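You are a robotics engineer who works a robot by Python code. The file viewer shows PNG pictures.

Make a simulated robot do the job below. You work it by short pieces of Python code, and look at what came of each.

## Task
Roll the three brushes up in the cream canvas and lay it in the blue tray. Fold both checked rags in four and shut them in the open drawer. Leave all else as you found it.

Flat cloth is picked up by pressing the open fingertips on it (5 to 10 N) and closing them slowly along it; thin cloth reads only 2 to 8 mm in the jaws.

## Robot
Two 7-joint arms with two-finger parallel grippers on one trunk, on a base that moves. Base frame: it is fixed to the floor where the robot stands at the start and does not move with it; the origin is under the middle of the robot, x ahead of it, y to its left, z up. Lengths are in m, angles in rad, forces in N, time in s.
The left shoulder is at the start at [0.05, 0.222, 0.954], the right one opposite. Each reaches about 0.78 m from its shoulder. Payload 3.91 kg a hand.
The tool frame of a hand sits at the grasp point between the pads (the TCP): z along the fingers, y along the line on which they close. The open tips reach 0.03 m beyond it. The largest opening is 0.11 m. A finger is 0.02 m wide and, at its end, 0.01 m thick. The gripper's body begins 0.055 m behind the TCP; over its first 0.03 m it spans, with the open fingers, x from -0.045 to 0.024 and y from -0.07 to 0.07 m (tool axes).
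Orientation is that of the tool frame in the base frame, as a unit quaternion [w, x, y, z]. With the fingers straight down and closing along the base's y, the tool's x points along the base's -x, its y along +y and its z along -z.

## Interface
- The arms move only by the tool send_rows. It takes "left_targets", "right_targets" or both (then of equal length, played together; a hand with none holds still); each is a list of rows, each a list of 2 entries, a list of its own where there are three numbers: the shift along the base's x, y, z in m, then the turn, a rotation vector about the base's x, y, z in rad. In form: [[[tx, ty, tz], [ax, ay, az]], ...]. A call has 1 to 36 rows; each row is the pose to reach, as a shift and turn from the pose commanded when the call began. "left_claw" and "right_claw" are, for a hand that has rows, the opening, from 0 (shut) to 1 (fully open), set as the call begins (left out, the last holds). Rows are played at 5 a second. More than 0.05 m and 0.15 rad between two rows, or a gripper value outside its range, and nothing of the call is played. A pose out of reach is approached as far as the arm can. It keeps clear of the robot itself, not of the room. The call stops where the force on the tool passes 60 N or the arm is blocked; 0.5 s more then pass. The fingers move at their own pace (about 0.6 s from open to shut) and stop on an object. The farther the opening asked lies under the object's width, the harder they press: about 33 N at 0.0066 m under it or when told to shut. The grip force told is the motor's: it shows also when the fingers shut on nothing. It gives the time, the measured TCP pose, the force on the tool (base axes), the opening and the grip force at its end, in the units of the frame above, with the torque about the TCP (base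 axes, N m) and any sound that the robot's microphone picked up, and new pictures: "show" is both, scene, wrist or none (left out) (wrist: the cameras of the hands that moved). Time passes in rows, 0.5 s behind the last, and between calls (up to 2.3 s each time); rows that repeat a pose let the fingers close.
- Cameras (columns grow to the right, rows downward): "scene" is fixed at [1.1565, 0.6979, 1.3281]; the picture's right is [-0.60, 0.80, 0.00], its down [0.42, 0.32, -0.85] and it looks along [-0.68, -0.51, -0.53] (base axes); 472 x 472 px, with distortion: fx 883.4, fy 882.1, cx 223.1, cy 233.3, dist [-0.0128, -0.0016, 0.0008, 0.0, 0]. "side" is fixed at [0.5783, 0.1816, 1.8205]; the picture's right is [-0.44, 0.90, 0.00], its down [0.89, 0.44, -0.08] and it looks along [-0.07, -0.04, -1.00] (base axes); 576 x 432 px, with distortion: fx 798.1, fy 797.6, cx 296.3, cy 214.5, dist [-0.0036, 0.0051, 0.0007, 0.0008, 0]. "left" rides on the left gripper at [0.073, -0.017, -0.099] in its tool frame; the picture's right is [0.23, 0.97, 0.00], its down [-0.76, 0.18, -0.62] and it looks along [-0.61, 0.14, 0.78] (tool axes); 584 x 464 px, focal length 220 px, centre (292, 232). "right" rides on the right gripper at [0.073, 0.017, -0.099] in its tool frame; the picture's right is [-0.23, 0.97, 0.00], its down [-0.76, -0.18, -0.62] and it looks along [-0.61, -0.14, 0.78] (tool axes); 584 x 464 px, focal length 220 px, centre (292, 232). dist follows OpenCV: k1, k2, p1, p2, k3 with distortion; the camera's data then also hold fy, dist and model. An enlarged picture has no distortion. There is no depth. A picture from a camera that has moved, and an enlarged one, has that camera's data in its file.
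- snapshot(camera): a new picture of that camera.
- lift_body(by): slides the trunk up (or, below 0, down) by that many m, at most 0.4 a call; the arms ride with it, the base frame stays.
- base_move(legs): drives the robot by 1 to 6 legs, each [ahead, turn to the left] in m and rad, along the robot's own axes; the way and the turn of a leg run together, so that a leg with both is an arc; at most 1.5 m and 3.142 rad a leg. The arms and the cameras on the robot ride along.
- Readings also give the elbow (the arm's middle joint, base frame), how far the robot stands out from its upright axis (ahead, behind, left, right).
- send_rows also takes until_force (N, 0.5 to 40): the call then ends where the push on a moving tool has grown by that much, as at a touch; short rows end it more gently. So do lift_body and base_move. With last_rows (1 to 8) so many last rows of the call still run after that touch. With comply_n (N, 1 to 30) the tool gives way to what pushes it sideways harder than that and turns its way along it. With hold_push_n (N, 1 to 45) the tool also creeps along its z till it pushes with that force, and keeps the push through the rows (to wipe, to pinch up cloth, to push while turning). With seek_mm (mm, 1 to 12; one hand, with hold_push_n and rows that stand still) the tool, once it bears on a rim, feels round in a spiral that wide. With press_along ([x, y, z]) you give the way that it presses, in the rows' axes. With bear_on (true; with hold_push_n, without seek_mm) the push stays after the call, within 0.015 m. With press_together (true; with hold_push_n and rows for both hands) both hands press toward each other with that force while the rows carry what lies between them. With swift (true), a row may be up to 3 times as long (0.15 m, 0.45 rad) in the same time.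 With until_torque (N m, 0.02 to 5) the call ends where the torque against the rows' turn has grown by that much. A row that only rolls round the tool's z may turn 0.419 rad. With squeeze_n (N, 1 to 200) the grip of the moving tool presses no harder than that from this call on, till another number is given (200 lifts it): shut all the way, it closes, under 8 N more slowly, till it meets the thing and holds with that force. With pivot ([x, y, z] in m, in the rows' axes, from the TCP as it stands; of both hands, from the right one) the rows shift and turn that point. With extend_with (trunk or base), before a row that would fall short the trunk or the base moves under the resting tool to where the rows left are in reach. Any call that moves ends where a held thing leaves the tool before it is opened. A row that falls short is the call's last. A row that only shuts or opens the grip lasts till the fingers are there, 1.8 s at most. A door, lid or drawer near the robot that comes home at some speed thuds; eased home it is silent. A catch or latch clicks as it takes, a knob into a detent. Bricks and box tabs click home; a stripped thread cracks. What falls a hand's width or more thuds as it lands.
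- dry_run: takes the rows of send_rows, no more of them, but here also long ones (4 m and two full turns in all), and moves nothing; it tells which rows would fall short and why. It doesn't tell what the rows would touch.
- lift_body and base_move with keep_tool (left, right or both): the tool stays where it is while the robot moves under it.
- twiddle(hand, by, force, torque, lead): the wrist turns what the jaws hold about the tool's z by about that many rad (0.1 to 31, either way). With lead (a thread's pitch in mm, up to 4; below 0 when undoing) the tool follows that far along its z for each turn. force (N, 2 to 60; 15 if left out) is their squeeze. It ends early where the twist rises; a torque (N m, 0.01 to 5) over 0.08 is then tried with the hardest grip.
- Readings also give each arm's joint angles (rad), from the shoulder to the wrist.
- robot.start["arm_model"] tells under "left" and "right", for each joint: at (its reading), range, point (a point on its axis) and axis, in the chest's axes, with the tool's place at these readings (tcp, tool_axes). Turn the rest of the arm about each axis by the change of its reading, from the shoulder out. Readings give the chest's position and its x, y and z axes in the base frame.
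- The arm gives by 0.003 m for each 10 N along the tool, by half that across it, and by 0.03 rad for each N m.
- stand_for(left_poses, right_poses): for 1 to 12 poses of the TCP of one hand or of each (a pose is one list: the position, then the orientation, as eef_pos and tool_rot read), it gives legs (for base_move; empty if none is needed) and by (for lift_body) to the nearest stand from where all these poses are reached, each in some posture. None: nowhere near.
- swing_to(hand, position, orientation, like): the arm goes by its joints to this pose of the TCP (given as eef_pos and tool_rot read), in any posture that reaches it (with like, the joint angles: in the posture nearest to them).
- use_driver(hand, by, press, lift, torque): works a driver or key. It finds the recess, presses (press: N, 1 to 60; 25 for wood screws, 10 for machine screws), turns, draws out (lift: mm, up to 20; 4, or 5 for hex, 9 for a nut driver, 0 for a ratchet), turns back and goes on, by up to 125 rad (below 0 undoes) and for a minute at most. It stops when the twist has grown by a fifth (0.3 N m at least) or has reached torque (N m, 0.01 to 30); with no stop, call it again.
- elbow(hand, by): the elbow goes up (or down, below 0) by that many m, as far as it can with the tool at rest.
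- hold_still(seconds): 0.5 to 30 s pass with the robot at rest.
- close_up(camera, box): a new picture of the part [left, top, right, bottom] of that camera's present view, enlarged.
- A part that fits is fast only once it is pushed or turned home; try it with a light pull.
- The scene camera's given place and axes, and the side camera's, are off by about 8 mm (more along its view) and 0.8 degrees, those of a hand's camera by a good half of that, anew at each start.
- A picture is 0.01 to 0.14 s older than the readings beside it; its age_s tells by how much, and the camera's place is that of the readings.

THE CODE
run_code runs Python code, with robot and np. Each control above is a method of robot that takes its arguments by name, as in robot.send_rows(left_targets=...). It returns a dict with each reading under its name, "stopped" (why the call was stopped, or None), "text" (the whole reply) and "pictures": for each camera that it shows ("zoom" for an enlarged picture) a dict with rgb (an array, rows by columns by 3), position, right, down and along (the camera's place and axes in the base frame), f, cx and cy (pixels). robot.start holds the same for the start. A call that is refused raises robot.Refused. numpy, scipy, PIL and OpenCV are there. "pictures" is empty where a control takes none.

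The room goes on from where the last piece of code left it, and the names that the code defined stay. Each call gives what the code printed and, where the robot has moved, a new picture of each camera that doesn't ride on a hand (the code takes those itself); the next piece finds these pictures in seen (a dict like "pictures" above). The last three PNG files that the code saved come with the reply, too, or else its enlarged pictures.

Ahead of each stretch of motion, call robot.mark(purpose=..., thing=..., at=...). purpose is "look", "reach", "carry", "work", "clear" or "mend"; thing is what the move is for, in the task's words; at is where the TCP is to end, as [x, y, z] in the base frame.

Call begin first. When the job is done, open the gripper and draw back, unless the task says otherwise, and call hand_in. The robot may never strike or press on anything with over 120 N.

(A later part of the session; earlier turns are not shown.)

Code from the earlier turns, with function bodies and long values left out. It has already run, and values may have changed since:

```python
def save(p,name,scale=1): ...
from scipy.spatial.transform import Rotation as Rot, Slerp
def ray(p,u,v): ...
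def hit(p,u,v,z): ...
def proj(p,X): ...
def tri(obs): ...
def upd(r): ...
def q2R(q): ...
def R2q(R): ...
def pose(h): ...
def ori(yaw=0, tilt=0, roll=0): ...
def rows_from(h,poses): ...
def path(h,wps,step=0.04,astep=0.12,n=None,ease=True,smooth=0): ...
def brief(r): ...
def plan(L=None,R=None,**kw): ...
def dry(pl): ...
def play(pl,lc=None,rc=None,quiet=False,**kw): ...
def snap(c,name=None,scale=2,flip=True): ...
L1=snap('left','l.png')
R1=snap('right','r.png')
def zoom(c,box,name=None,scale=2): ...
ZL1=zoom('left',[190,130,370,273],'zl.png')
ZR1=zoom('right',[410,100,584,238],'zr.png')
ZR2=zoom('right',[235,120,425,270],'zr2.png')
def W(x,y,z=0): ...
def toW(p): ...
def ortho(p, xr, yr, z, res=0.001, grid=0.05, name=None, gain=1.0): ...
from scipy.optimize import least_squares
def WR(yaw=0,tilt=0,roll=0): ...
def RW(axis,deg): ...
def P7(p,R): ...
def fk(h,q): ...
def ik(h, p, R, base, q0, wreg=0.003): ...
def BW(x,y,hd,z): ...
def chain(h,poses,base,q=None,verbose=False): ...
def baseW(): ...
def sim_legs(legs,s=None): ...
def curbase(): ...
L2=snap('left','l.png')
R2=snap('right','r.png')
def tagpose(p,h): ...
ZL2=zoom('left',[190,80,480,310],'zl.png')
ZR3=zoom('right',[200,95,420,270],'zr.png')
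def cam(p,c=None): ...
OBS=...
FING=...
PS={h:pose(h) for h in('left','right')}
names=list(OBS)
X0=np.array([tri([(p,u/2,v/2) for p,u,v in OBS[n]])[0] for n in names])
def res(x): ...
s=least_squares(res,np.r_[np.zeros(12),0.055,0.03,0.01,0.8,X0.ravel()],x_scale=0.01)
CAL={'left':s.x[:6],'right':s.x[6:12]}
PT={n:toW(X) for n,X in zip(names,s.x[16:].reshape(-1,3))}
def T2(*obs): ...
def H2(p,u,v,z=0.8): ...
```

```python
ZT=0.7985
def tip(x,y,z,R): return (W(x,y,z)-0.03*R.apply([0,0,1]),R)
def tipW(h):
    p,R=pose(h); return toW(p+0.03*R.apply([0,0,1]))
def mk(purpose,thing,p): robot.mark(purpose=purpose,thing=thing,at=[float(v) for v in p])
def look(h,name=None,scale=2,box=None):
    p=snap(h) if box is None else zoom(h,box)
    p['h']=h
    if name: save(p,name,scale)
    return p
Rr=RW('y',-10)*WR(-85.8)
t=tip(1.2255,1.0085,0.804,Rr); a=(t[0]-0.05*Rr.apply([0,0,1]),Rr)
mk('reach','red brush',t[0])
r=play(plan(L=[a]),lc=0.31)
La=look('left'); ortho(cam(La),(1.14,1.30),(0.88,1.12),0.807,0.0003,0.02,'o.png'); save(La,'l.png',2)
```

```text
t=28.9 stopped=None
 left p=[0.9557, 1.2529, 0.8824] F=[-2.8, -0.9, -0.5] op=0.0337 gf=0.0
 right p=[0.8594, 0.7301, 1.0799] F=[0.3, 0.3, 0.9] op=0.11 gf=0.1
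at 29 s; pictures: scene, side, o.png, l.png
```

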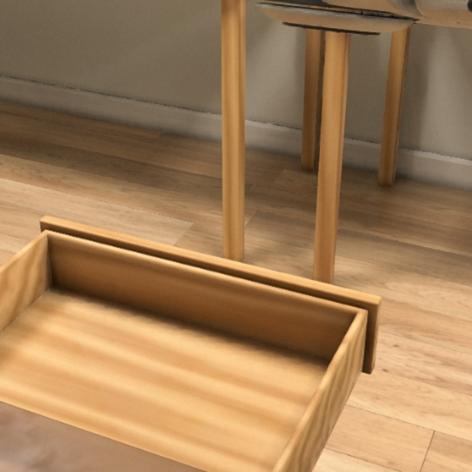

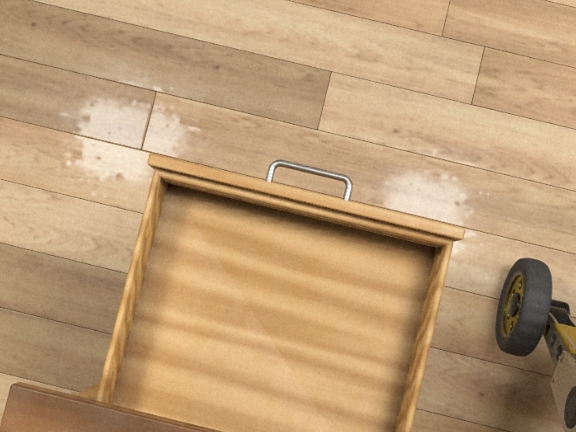

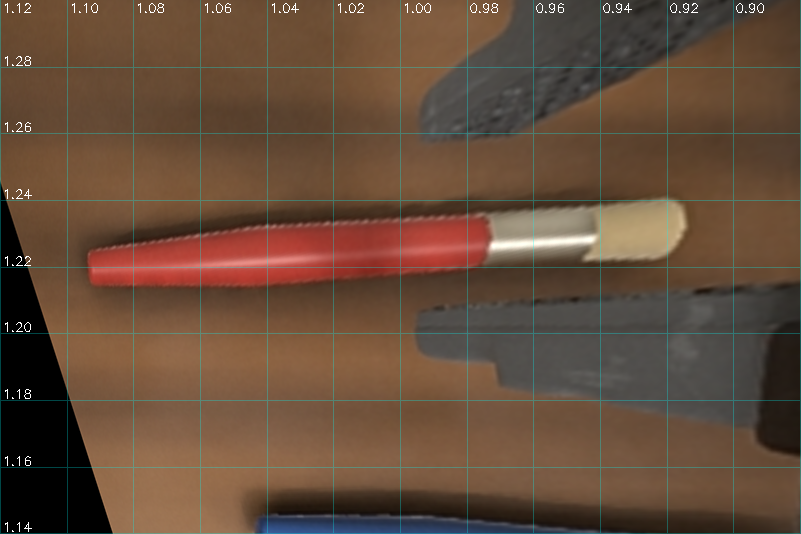

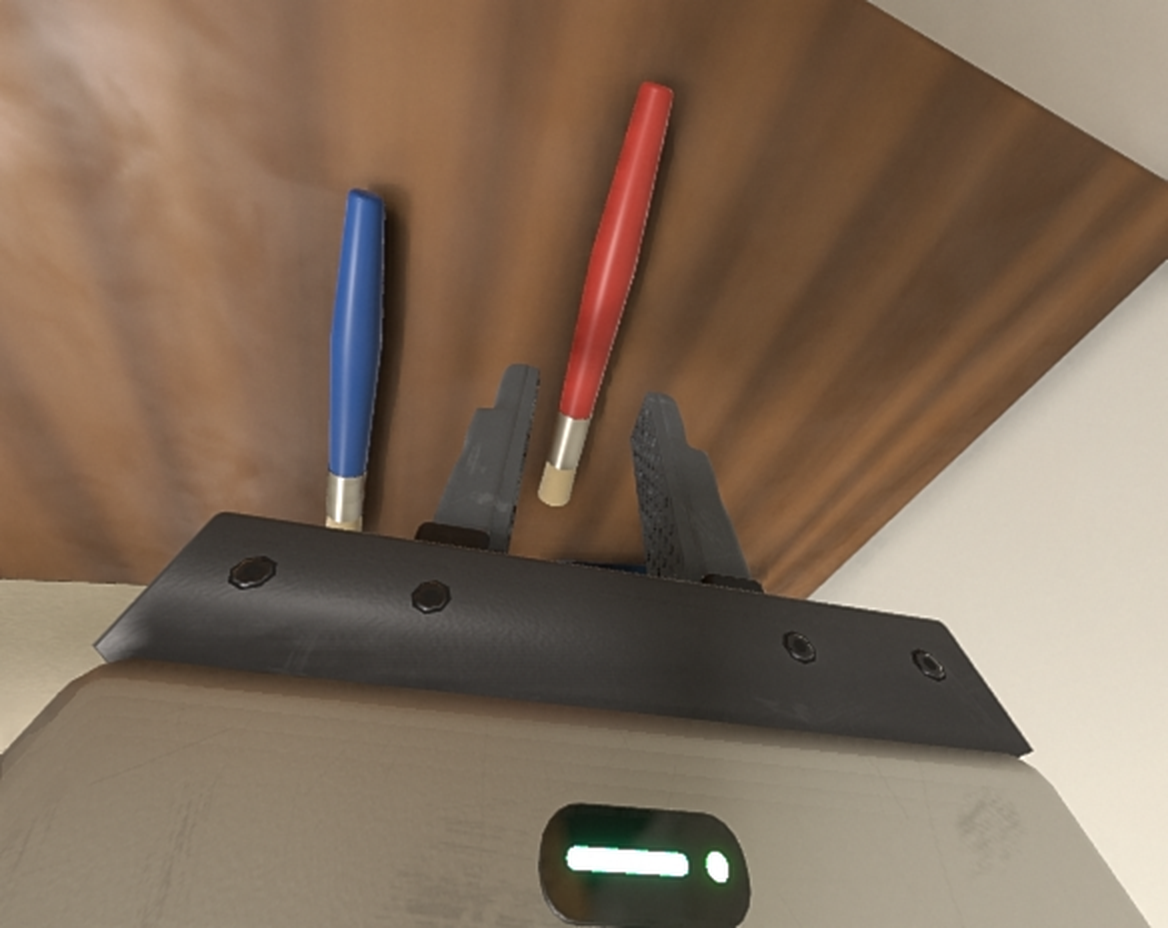

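```python
t=tip(1.2262,1.0085,0.799,Rr)
r=play(plan(L=[t],step=0.006,ease=False),until_force=5); print(tipW('left'))
def hold(hs,n=3,**kw):
    return play({h:[pose(h)]*n for h in hs},**kw)
```

```text
t=31.7 stopped=stopped in row 10 (left hand): the force on the tool changed by as much as was asked; the commanded pose now lies on the row's line, as far along as the tool got
 left p=[0.964, 1.2562, 0.8348] F=[-1.2, 0.0, 1.3] op=0.0337 gf=0.4
 right p=[0.8593, 0.7299, 1.0798] F=[0.0, -0.1, 1.9] op=0.11 gf=0.1
[1.2254 1.0093 0.8053]
at 32 s; pictures: scene, side
```

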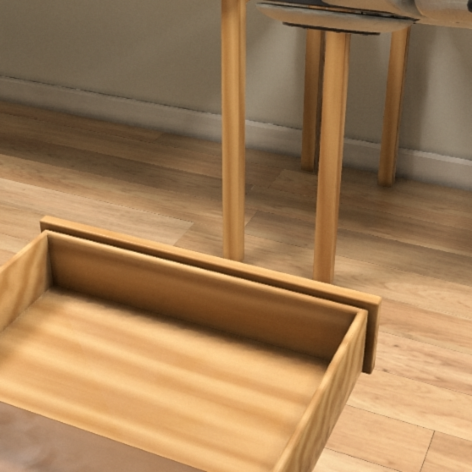

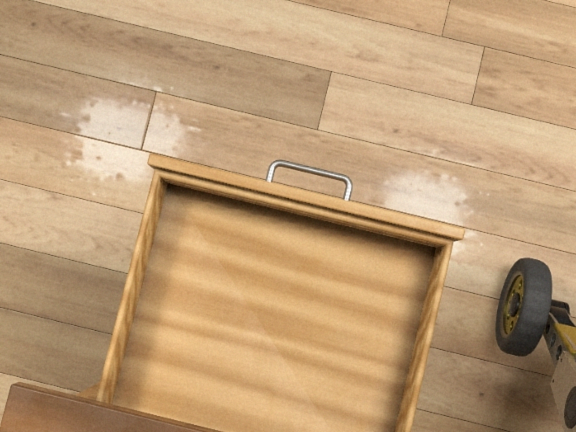

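```python
ZT=0.800
p,R=pose('left')
r=play({'left':[(p,R),(p-[0,0,0.0005],R),(p-[0,0,0.0015],R),(p-[0,0,0.0015],R),(p-[0,0,0.0015],R)]},lc=0.0,squeeze_n=20)
assert 0.011<r['left_opening']<0.02
Rp=WR(-90)
t=tip(1.052,0.683,0.8035,Rp); mk('carry','red brush',t[0])
r=play(plan(L=[tip(1.21,1.0,0.865,Rr),tip(1.09,0.80,0.875,Rp),tip(1.052,0.683,0.85,Rp),tip(1.052,0.683,0.818,Rp)],smooth=0.8))
La=look('left','l.png'); Ra=look('right','r.png')
```

```text
t=33.7 stopped=None
 left p=[0.9638, 1.2564, 0.8347] F=[-0.9, 0.5, 2.7] op=0.0167 gf=18.0
 right p=[0.8593, 0.7301, 1.08] F=[0.1, -0.2, 1.9] op=0.11 gf=0.0
t=36.7 stopped=None
 left p=[0.8726, 0.8999, 0.8467] F=[-0.4, -0.7, 0.0] op=0.0167 gf=17.1
 right p=[0.8594, 0.7303, 1.08] F=[1.1, 0.2, 1.8] op=0.11 gf=0.0
at 37 s; pictures: scene, side, l.png, r.png
```

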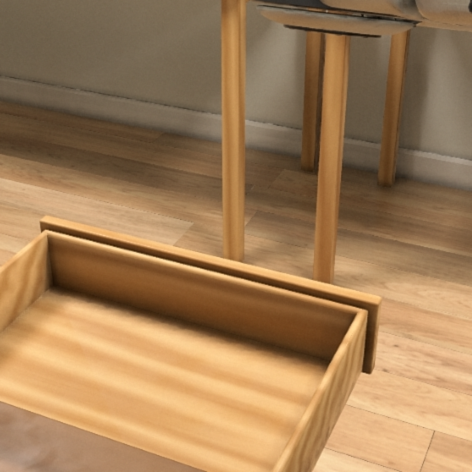

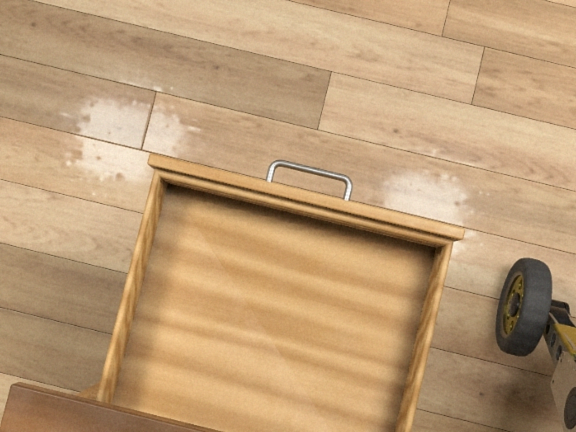

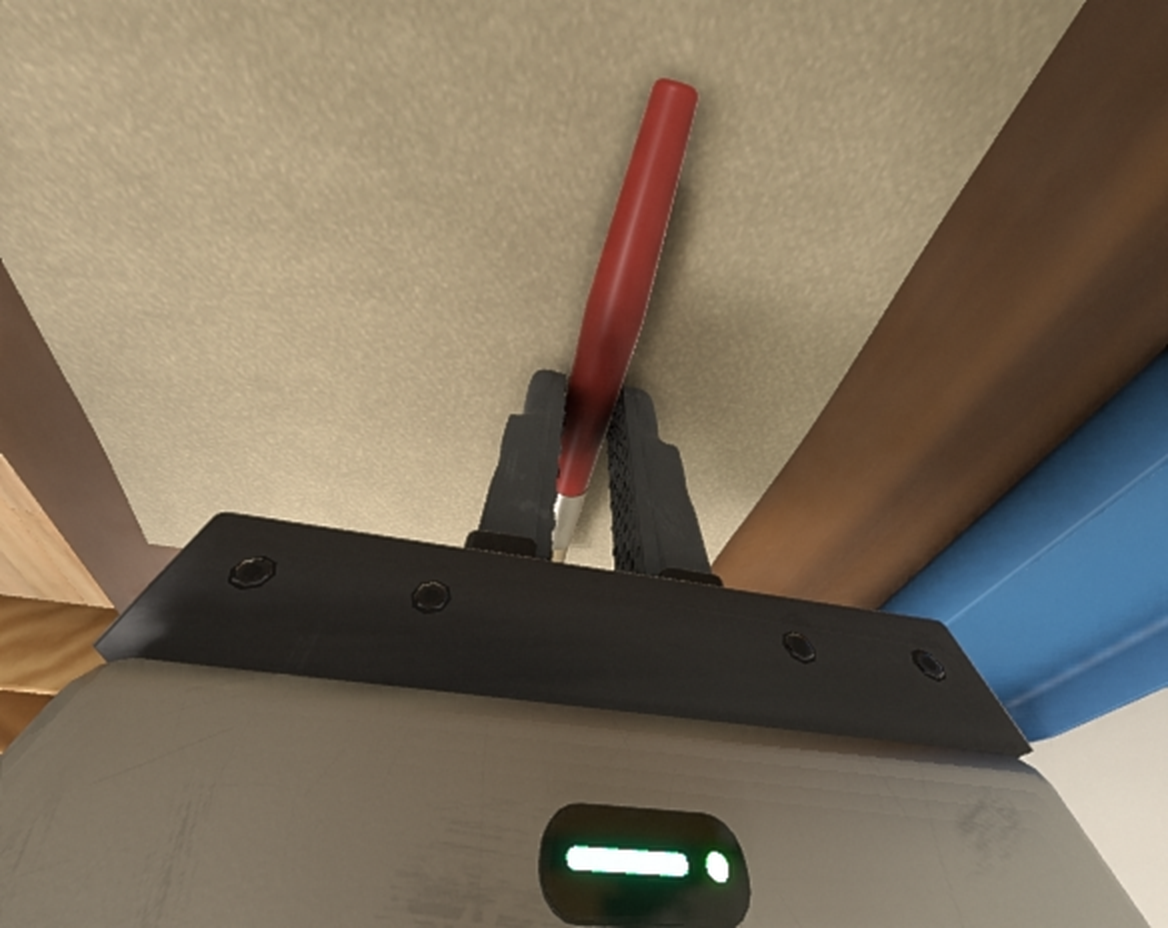

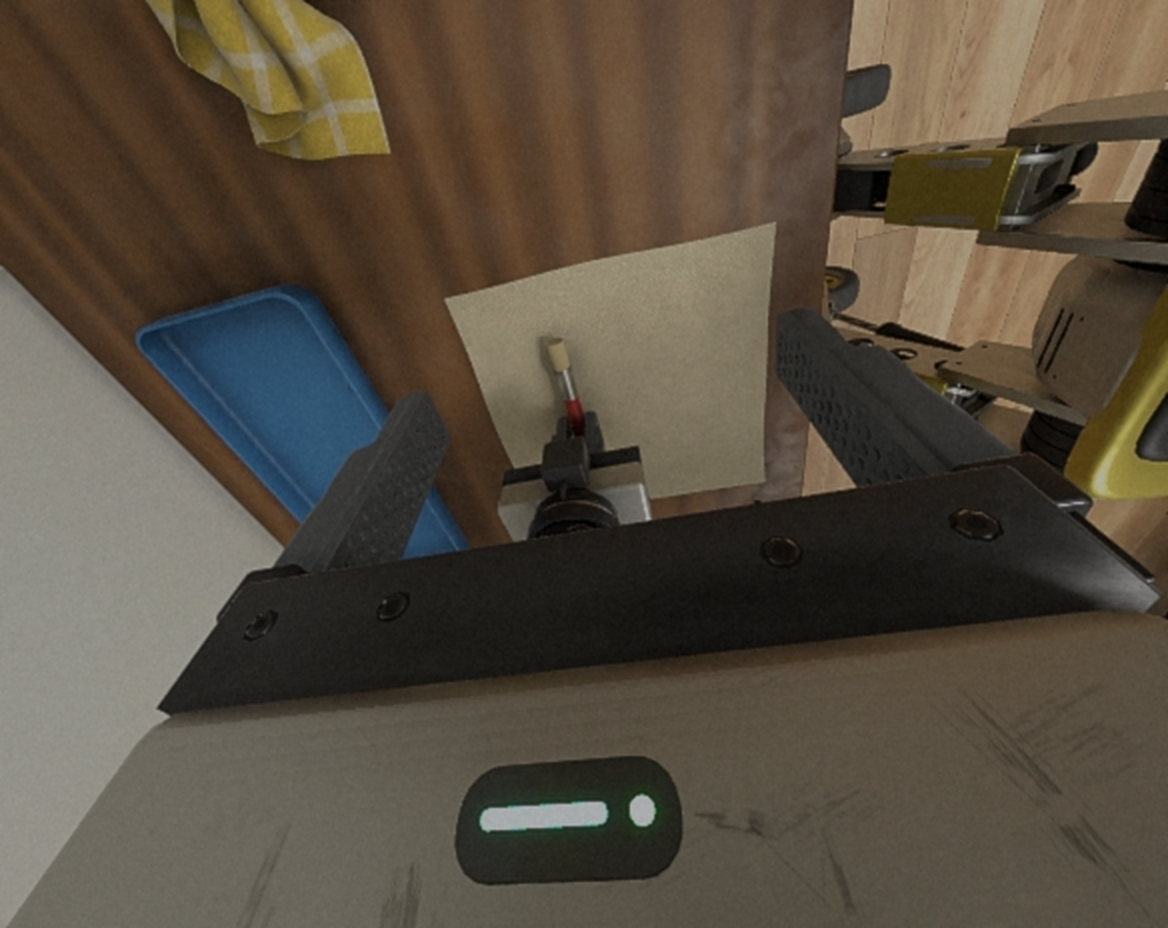

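```python
r=play(plan(L=[tip(1.046,0.683,0.8062,Rp)],step=0.005,ease=False),quiet=True)
print(tipW('left'),r['left_force'])
r=hold(['left'],2,lc=0.25,quiet=True)
Rk=WR(-106.2); t=tip(0.900,0.925,0.804,Rk); mk('reach','black brush',t[0])
r=play(plan(L=[tip(1.046,0.683,0.86,Rp),tip(0.93,0.87,0.885,Rk),tip(0.900,0.925,0.85,Rk)],smooth=0.7),lc=0.33)
La=look('left'); Ra=look('right',box=[200,95,420,270])
ortho(cam(La),(0.82,0.98),(0.80,1.04),0.808,0.0003,0.02,'o.png'); ortho(cam(Ra),(0.84,1.16),(0.52,0.86),0.808,0.0005,0.02,'o2.png',1.4)
```

```text
[1.0467 0.6839 0.8062] [-0.8, -0.1, 0.8]
t=40.9 stopped=None
 left p=[0.6702, 1.1027, 0.8804] F=[-0.3, -0.6, 0.0] op=0.0367 gf=0.0
 right p=[0.8593, 0.7302, 1.0799] F=[-0.1, 0.4, 1.5] op=0.11 gf=0.1
at 41 s; pictures: scene, side, o.png, o2.png
```

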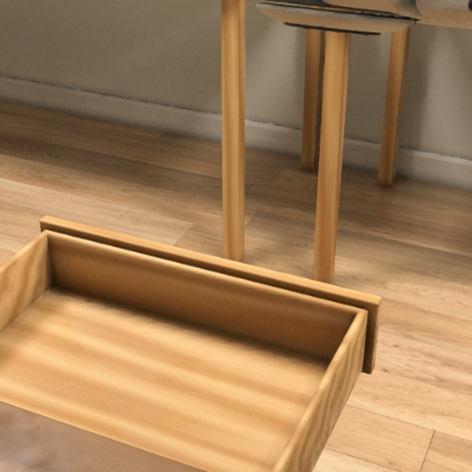

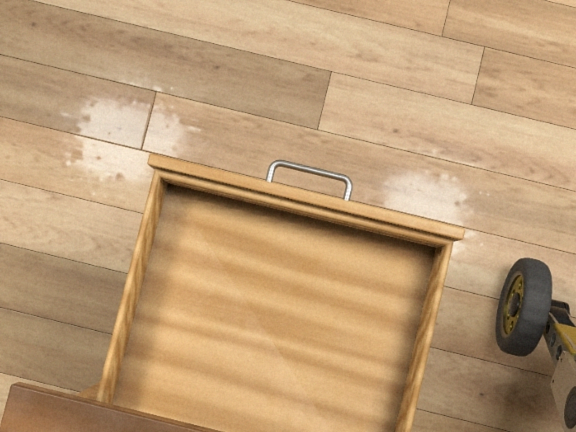

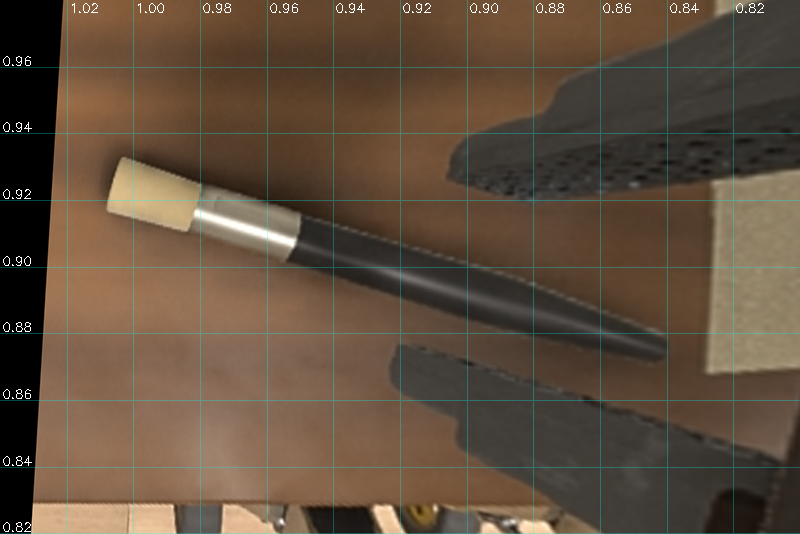

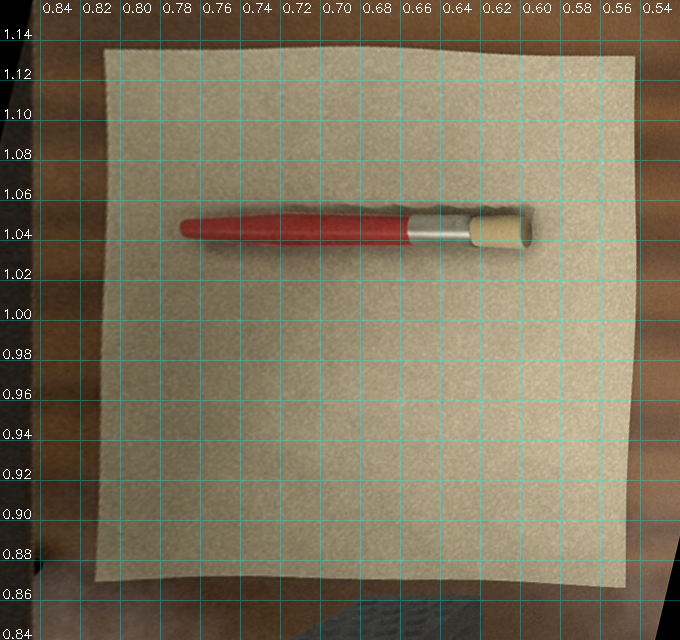

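```python
r=play(plan(L=[tip(0.9005,0.925,0.8025,Rk)],step=0.02),quiet=True); print(tipW('left'),r['left_force'])
r=hold(['left'],4,lc=0.0)
assert 0.011<r['left_opening']<0.02
Rt=RW('y',-32)*WR(-90)
def brush_at(x,y,h,R,e=0.0055): return (W(x,y,h)-(0.03-e)*R.apply([0,0,1]),R)
t=brush_at(1.0235,0.683,0.8172,Rt); mk('carry','black brush',t[0])
r=play(plan(L=[tip(0.905,0.915,0.86,Rk),brush_at(0.99,0.74,0.875,Rt),brush_at(1.0215,0.683,0.85,Rt),brush_at(1.0235,0.683,0.825,Rt),t],smooth=0.6))
La=look('left','l.png',box=[200,20,400,300])
```

```text
[0.9008 0.9247 0.8016] [-0.8, 0.3, -1.9]
t=43.9 stopped=None
 left p=[0.6722, 1.1029, 0.8316] F=[-1.2, 0.5, -0.6] op=0.016 gf=19.8
 right p=[0.8595, 0.7301, 1.0799] F=[0.1, 0.3, 1.5] op=0.11 gf=0.0
t=46.5 stopped=None
 left p=[0.8324, 0.8903, 0.8385] F=[-0.9, 0.9, 0.4] op=0.016 gf=19.6
 right p=[0.8594, 0.7303, 1.08] F=[1.2, 0.0, 1.0] op=0.11 gf=0.0
at 47 s; pictures: scene, side, l.png
```

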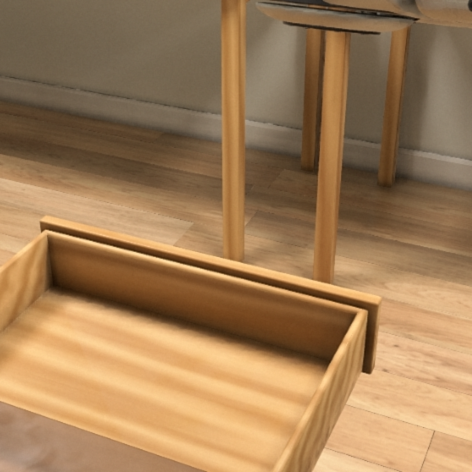

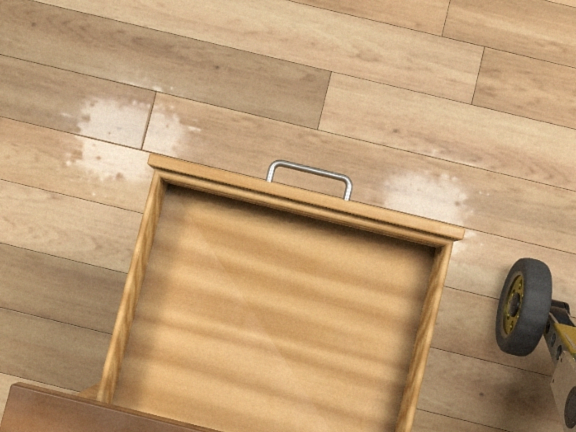

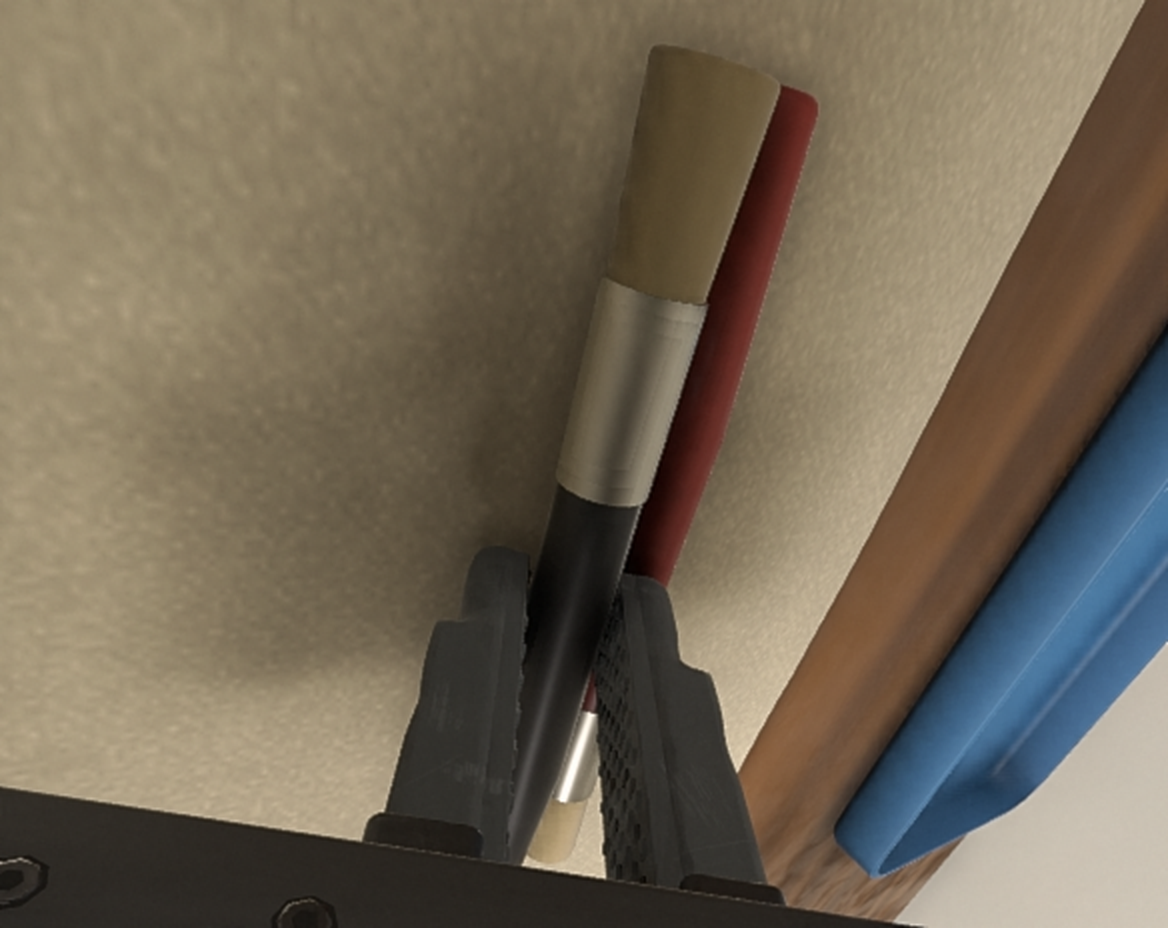

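```python
r=hold(['left'],3,lc=0.2,quiet=True)
Rb=WR(-94); t=tip(1.1345,0.958,0.8025,Rb); mk('reach','blue brush',t[0])
p,R=pose('left')
r=play(plan(L=[(p-0.05*R.apply([0,0,1]),R),tip(1.10,0.90,0.885,Rb),tip(1.1345,0.958,0.85,Rb)],smooth=0.7),lc=0.2)
La=look('left'); Ra=look('right',box=[200,95,420,270])
ortho(cam(La),(1.05,1.21),(0.84,1.08),0.808,0.0003,0.02,'o.png'); ortho(cam(Ra),(0.84,1.16),(0.52,0.86),0.81,0.0005,0.02,'o2.png',1.4)
```

```text
t=50.1 stopped=None
 left p=[0.8921, 1.1884, 0.8801] F=[0.1, -0.6, 1.3] op=0.0221 gf=0.0
 right p=[0.8595, 0.7302, 1.08] F=[0.5, -0.8, 0.9] op=0.11 gf=0.1
at 50 s; pictures: scene, side, o.png, o2.png
```

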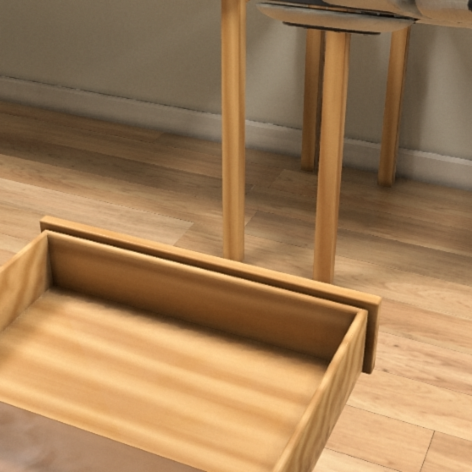

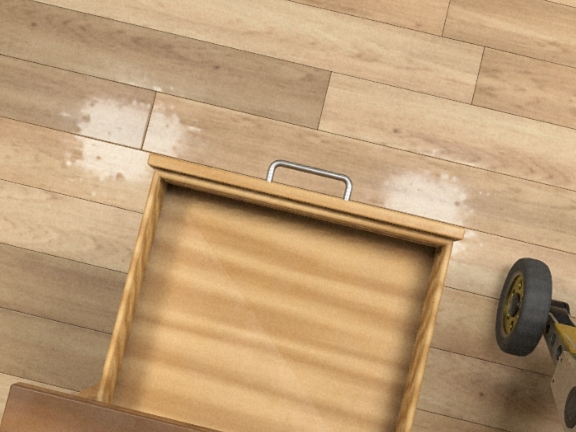

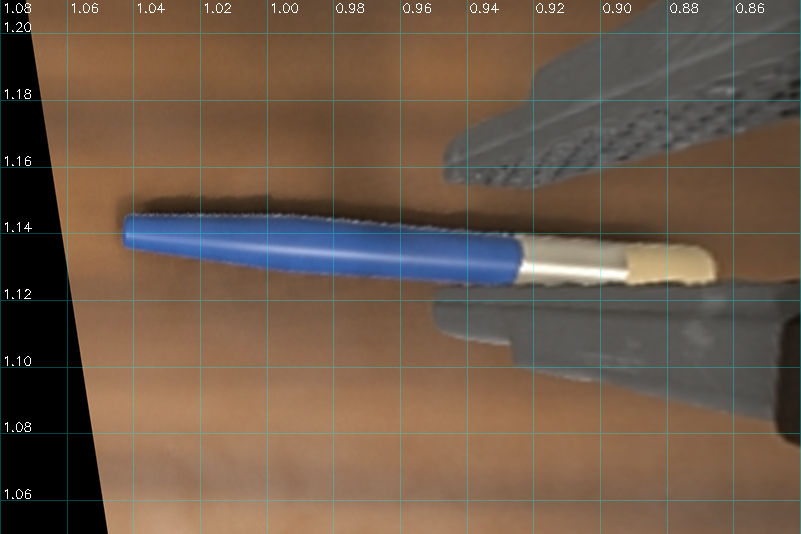

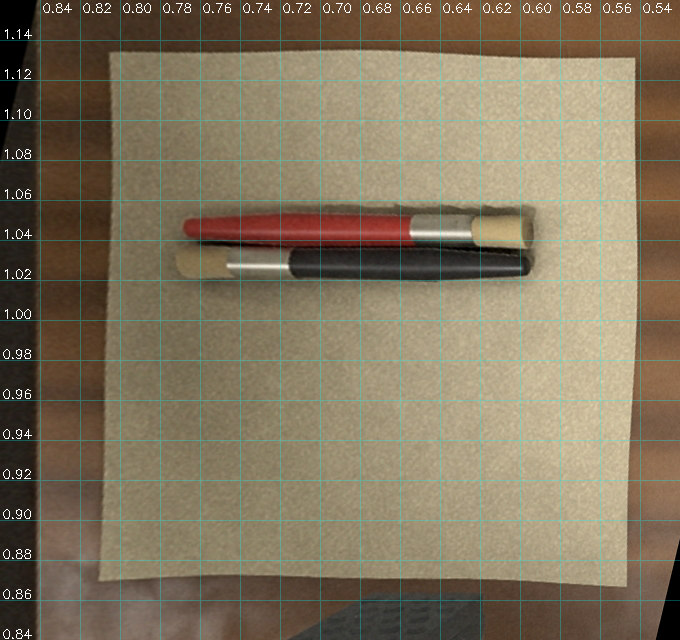

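```python
r=play(plan(L=[tip(1.1342,0.958,0.8035,Rb)],step=0.015),lc=0.3,quiet=True); print(tipW('left'),r['left_force'])
r=hold(['left'],4,lc=0.0)
assert 0.011<r['left_opening']<0.02
t=tip(1.0365,0.683,0.8225,Rp); mk('carry','blue brush',t[0])
r=play(plan(L=[tip(1.13,0.95,0.86,Rb),tip(1.06,0.75,0.875,Rp),tip(1.0365,0.683,0.86,Rp),tip(1.0365,0.683,0.832,Rp),t],smooth=0.6)); print(tipW('left'))
La=look('left','l.png',box=[200,20,400,300])
```

```text
[1.134  0.9574 0.8027] [-2.4, 0.5, 0.1]
t=53.3 stopped=None
 left p=[0.8918, 1.1863, 0.8336] F=[-0.8, 0.1, -0.6] op=0.016 gf=18.1
 right p=[0.8594, 0.7302, 1.0799] F=[0.5, -0.7, 1.0] op=0.11 gf=0.1
t=55.9 stopped=None
 left p=[0.8575, 0.8966, 0.8517] F=[-0.7, -1.3, -0.3] op=0.016 gf=18.4
 right p=[0.8595, 0.7303, 1.0799] F=[0.0, -1.2, 1.6] op=0.11 gf=0.1
[1.0361 0.6827 0.8217]
at 56 s; pictures: scene, side, l.png
```

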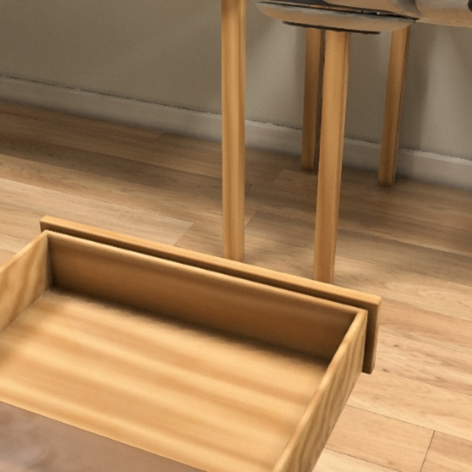

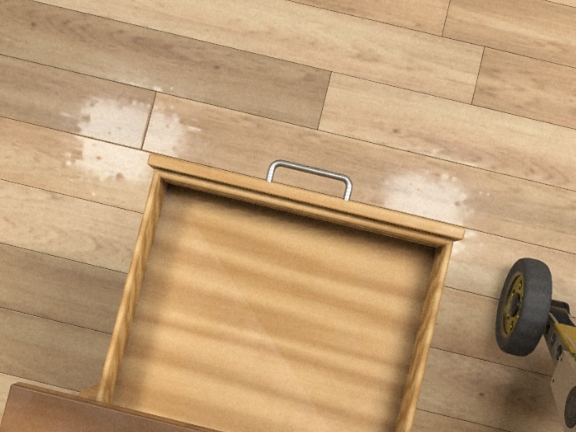

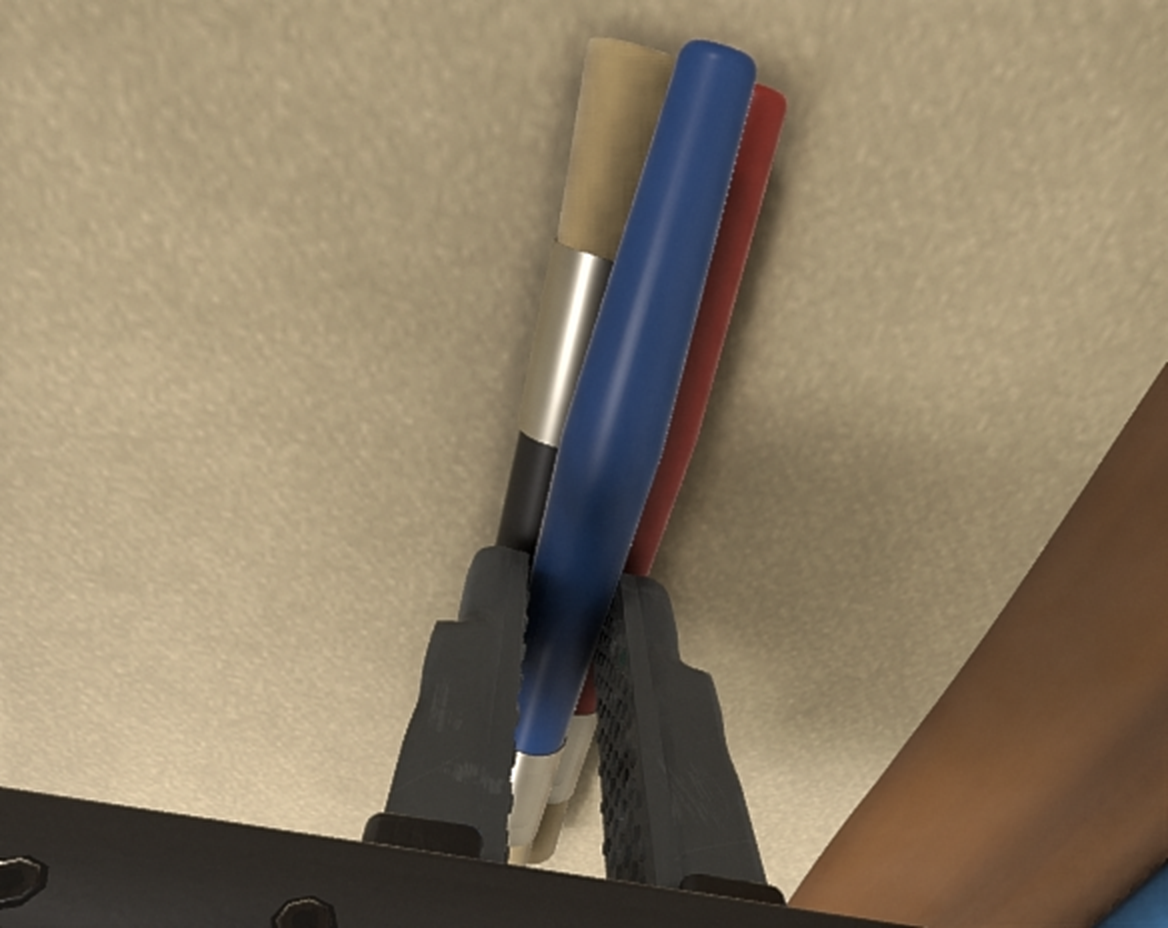

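```python
r=play(plan(L=[tip(1.0365,0.683,0.8203,Rp)],n=1,ease=False),quiet=True)
r=hold(['left'],2,lc=0.24,quiet=True)
RL=WR(-90); RR=WR(90)
mk('reach','cream canvas',tip(1.118,0.758,0.802,RL)[0])
pl=plan(L=[tip(1.0365,0.683,0.865,RL),tip(1.10,0.758,0.87,RL),tip(1.118,0.758,0.85,RL)],R=[tip(1.09,0.58,0.92,RR),tip(1.118,0.608,0.85,RR)],smooth=0.6)
dry(pl)
r=play(pl,lc=0.27,rc=0.27)
La=look('left','l.png'); Ra=look('right','r.png')
```

```text
DRY every row is in reach
t=59.3 stopped=None
 left p=[0.9202, 0.9888, 0.8797] F=[-2.0, -0.5, -0.1] op=0.0301 gf=0.2
 right p=[0.9543, 0.8424, 0.88] F=[0.0, 0.6, 1.1] op=0.0299 gf=0.0
at 59 s; pictures: scene, side, l.png, r.png
```

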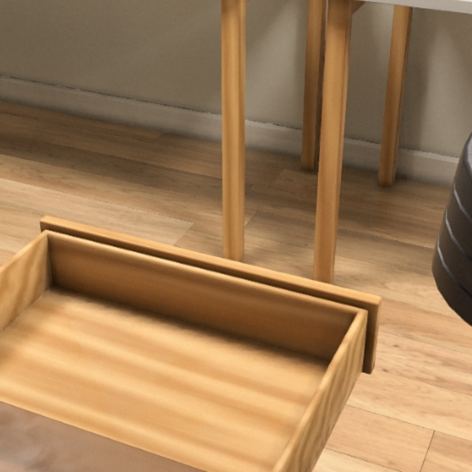

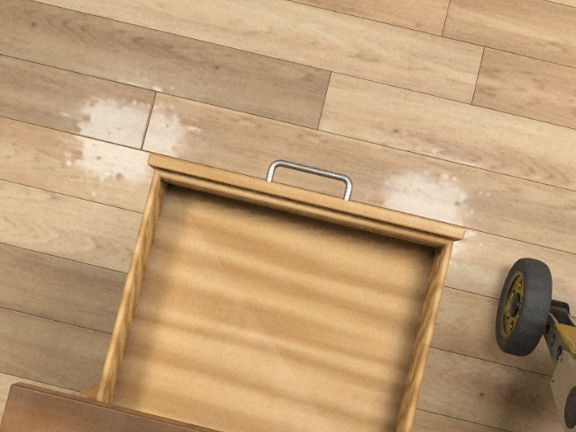

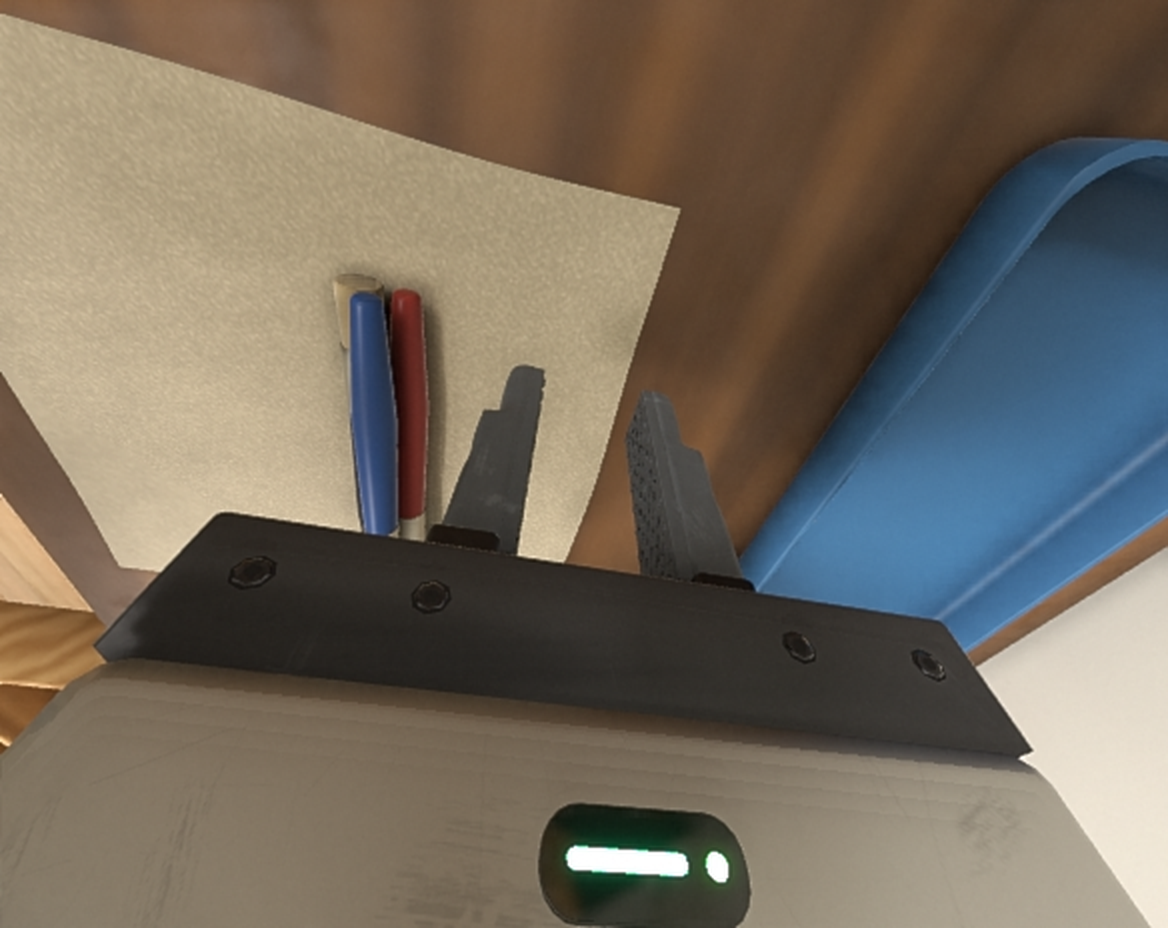

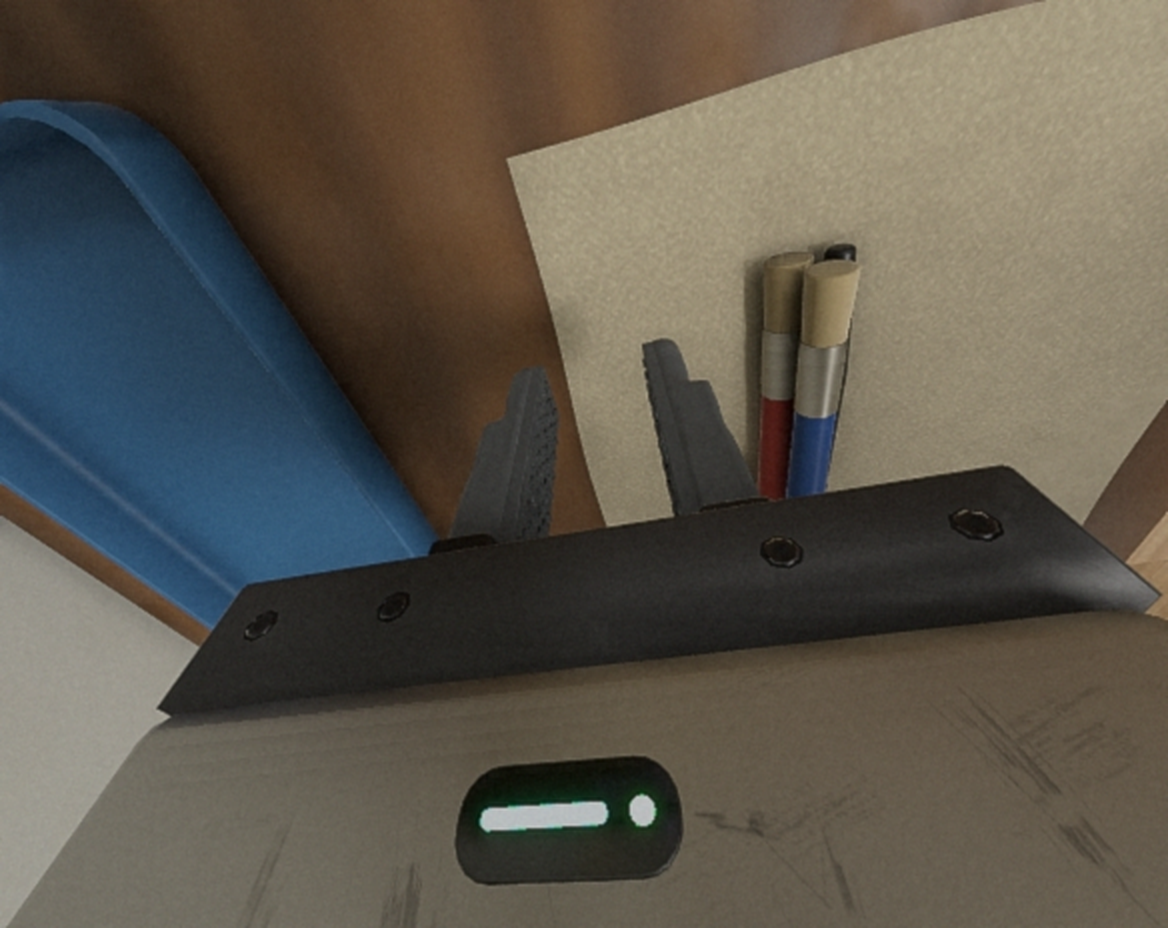

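```python
print(H2(La,630,368,0.801),H2(La,680,208,0.801),H2(Ra,555,325,0.801),H2(Ra,507,158,0.801))
r=play(plan(L=[tip(1.117,0.758,0.81,RL),tip(1.117,0.758,0.8025,RL)],R=[tip(1.1155,0.608,0.81,RR),tip(1.1155,0.608,0.8025,RR)],step=0.015))
print(tipW('left'),tipW('right'))
r=hold(['left','right'],4,hold_push_n=7); print(tipW('left'),tipW('right')); print(r['text'][-400:])
La=look('left','l.png',box=[180,80,420,300]); Ra=look('right','r.png',box=[200,80,440,300])
```

```text
[1.1379 0.754  0.801 ] [1.1375 0.8159 0.801 ] [1.1347 0.6034 0.801 ] [1.1347 0.5451 0.801 ]
t=60.7 stopped=None
 left p=[0.9197, 0.9884, 0.8323] F=[-0.9, -1.5, 1.0] op=0.0301 gf=0.0
 right p=[0.9511, 0.8419, 0.8323] F=[1.4, 0.3, 0.4] op=0.0299 gf=0.1
[1.1173 0.7579 0.8023] [1.115  0.6082 0.8023]
t=61.8 stopped=None
 left p=[0.9196, 0.988, 0.8317] F=[-1.4, -0.5, 6.9] op=0.0301 gf=0.1
 right p=[0.9511, 0.8416, 0.8306] F=[-0.7, -1.3, 7.3] op=0.0299 gf=0.0
[1.1171 0.7576 0.8017] [1.115  0.608  0.8006]
0.796, 0.611, 1.097]
left joints allow a turn about the tool's z of: [2.269, -3.84]
right joints allow a turn about the tool's z of: [3.665, -2.269]
trunk travel left (down, up): [-0.395, 0.087]
robot x, y, heading: [0.4055, 0.8287, 0.219]
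stands out: [0.59, 0.29, 0.3, 0.37]
chest position: [0.4043, 0.83, 1.1532]
chest axes: [[0.975, 0.2224, 0.0011], [-0.2224, 0.975, 0.0], [-0.0011, -0.0002, 1.0]]
at 62 s; pictures: scene, side, l.png, r.png
```

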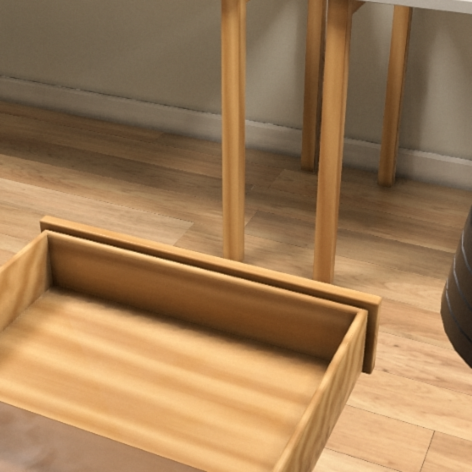

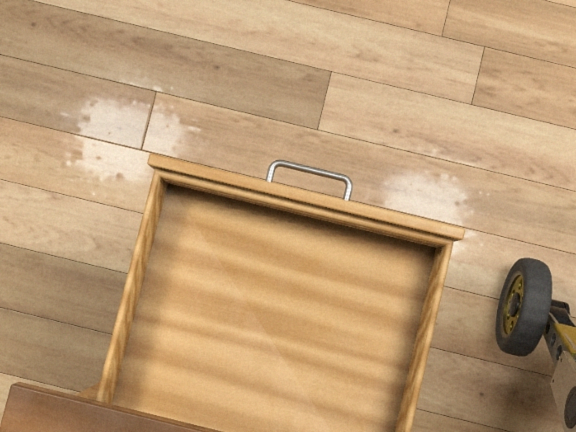

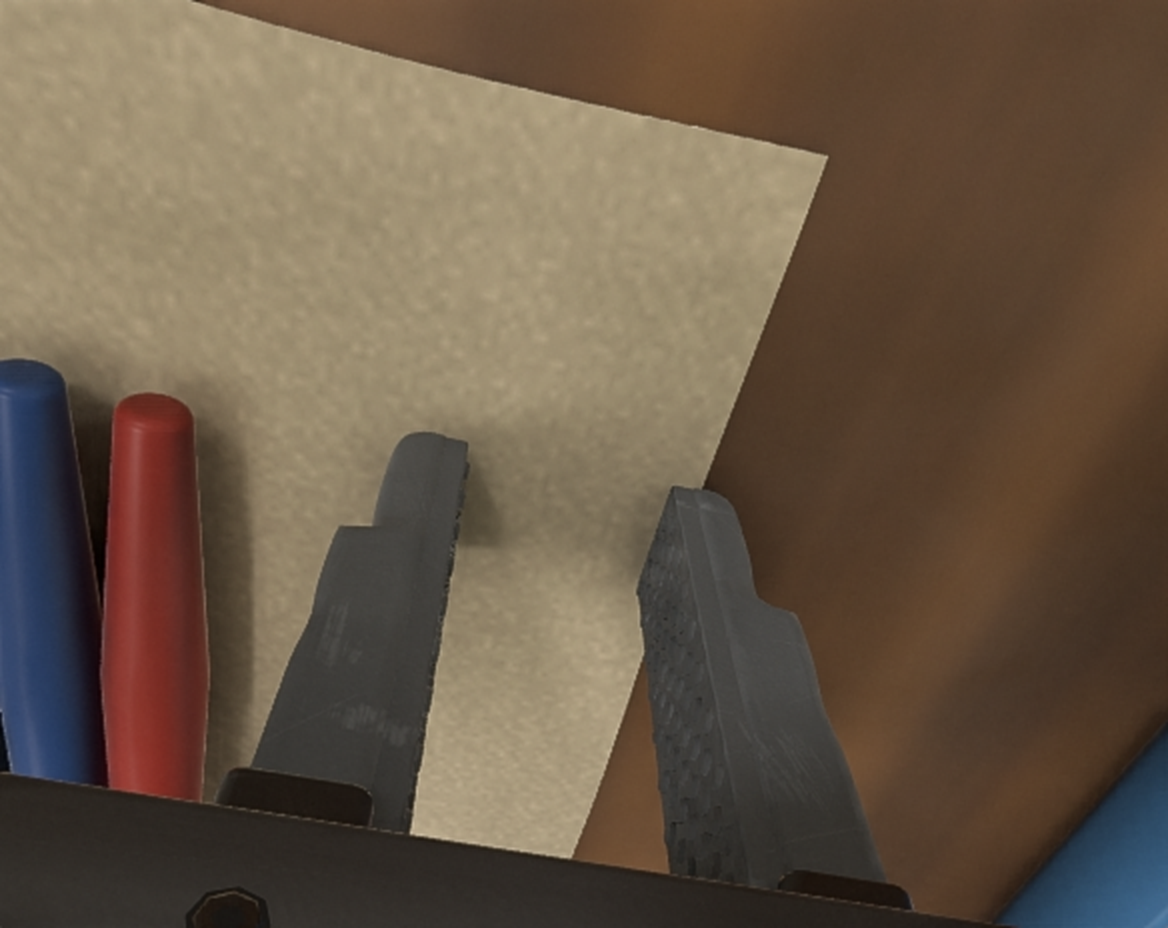

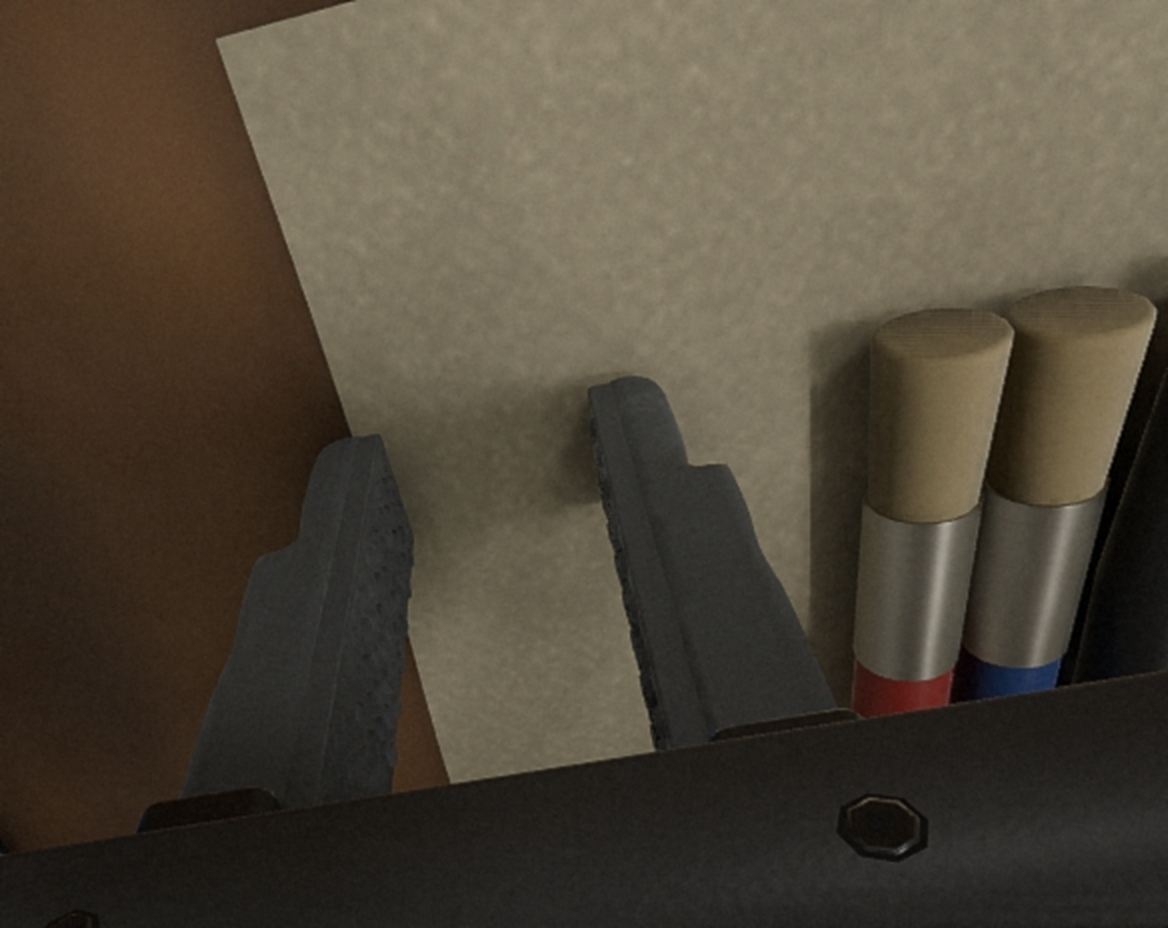

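```python
mk('work','cream canvas',pose('left')[0])
r=hold(['left','right'],6,lc=0.0,rc=0.0,hold_push_n=7,squeeze_n=25); print(tipW('left'),tipW('right'))
La=look('left','l.png',box=[150,20,450,300]); Ra=look('right','r.png',box=[170,20,470,300])
```

```text
t=64.5 stopped=None
 left p=[0.9194, 0.9875, 0.8317] F=[-1.9, -0.8, 8.5] op=0.0058 gf=25.8
 right p=[0.951, 0.8422, 0.8307] F=[1.6, -0.3, 6.5] op=0.0056 gf=27.5
[1.117  0.7571 0.8017] [1.1152 0.6086 0.8007]
at 64 s; pictures: scene, side, l.png, r.png
```

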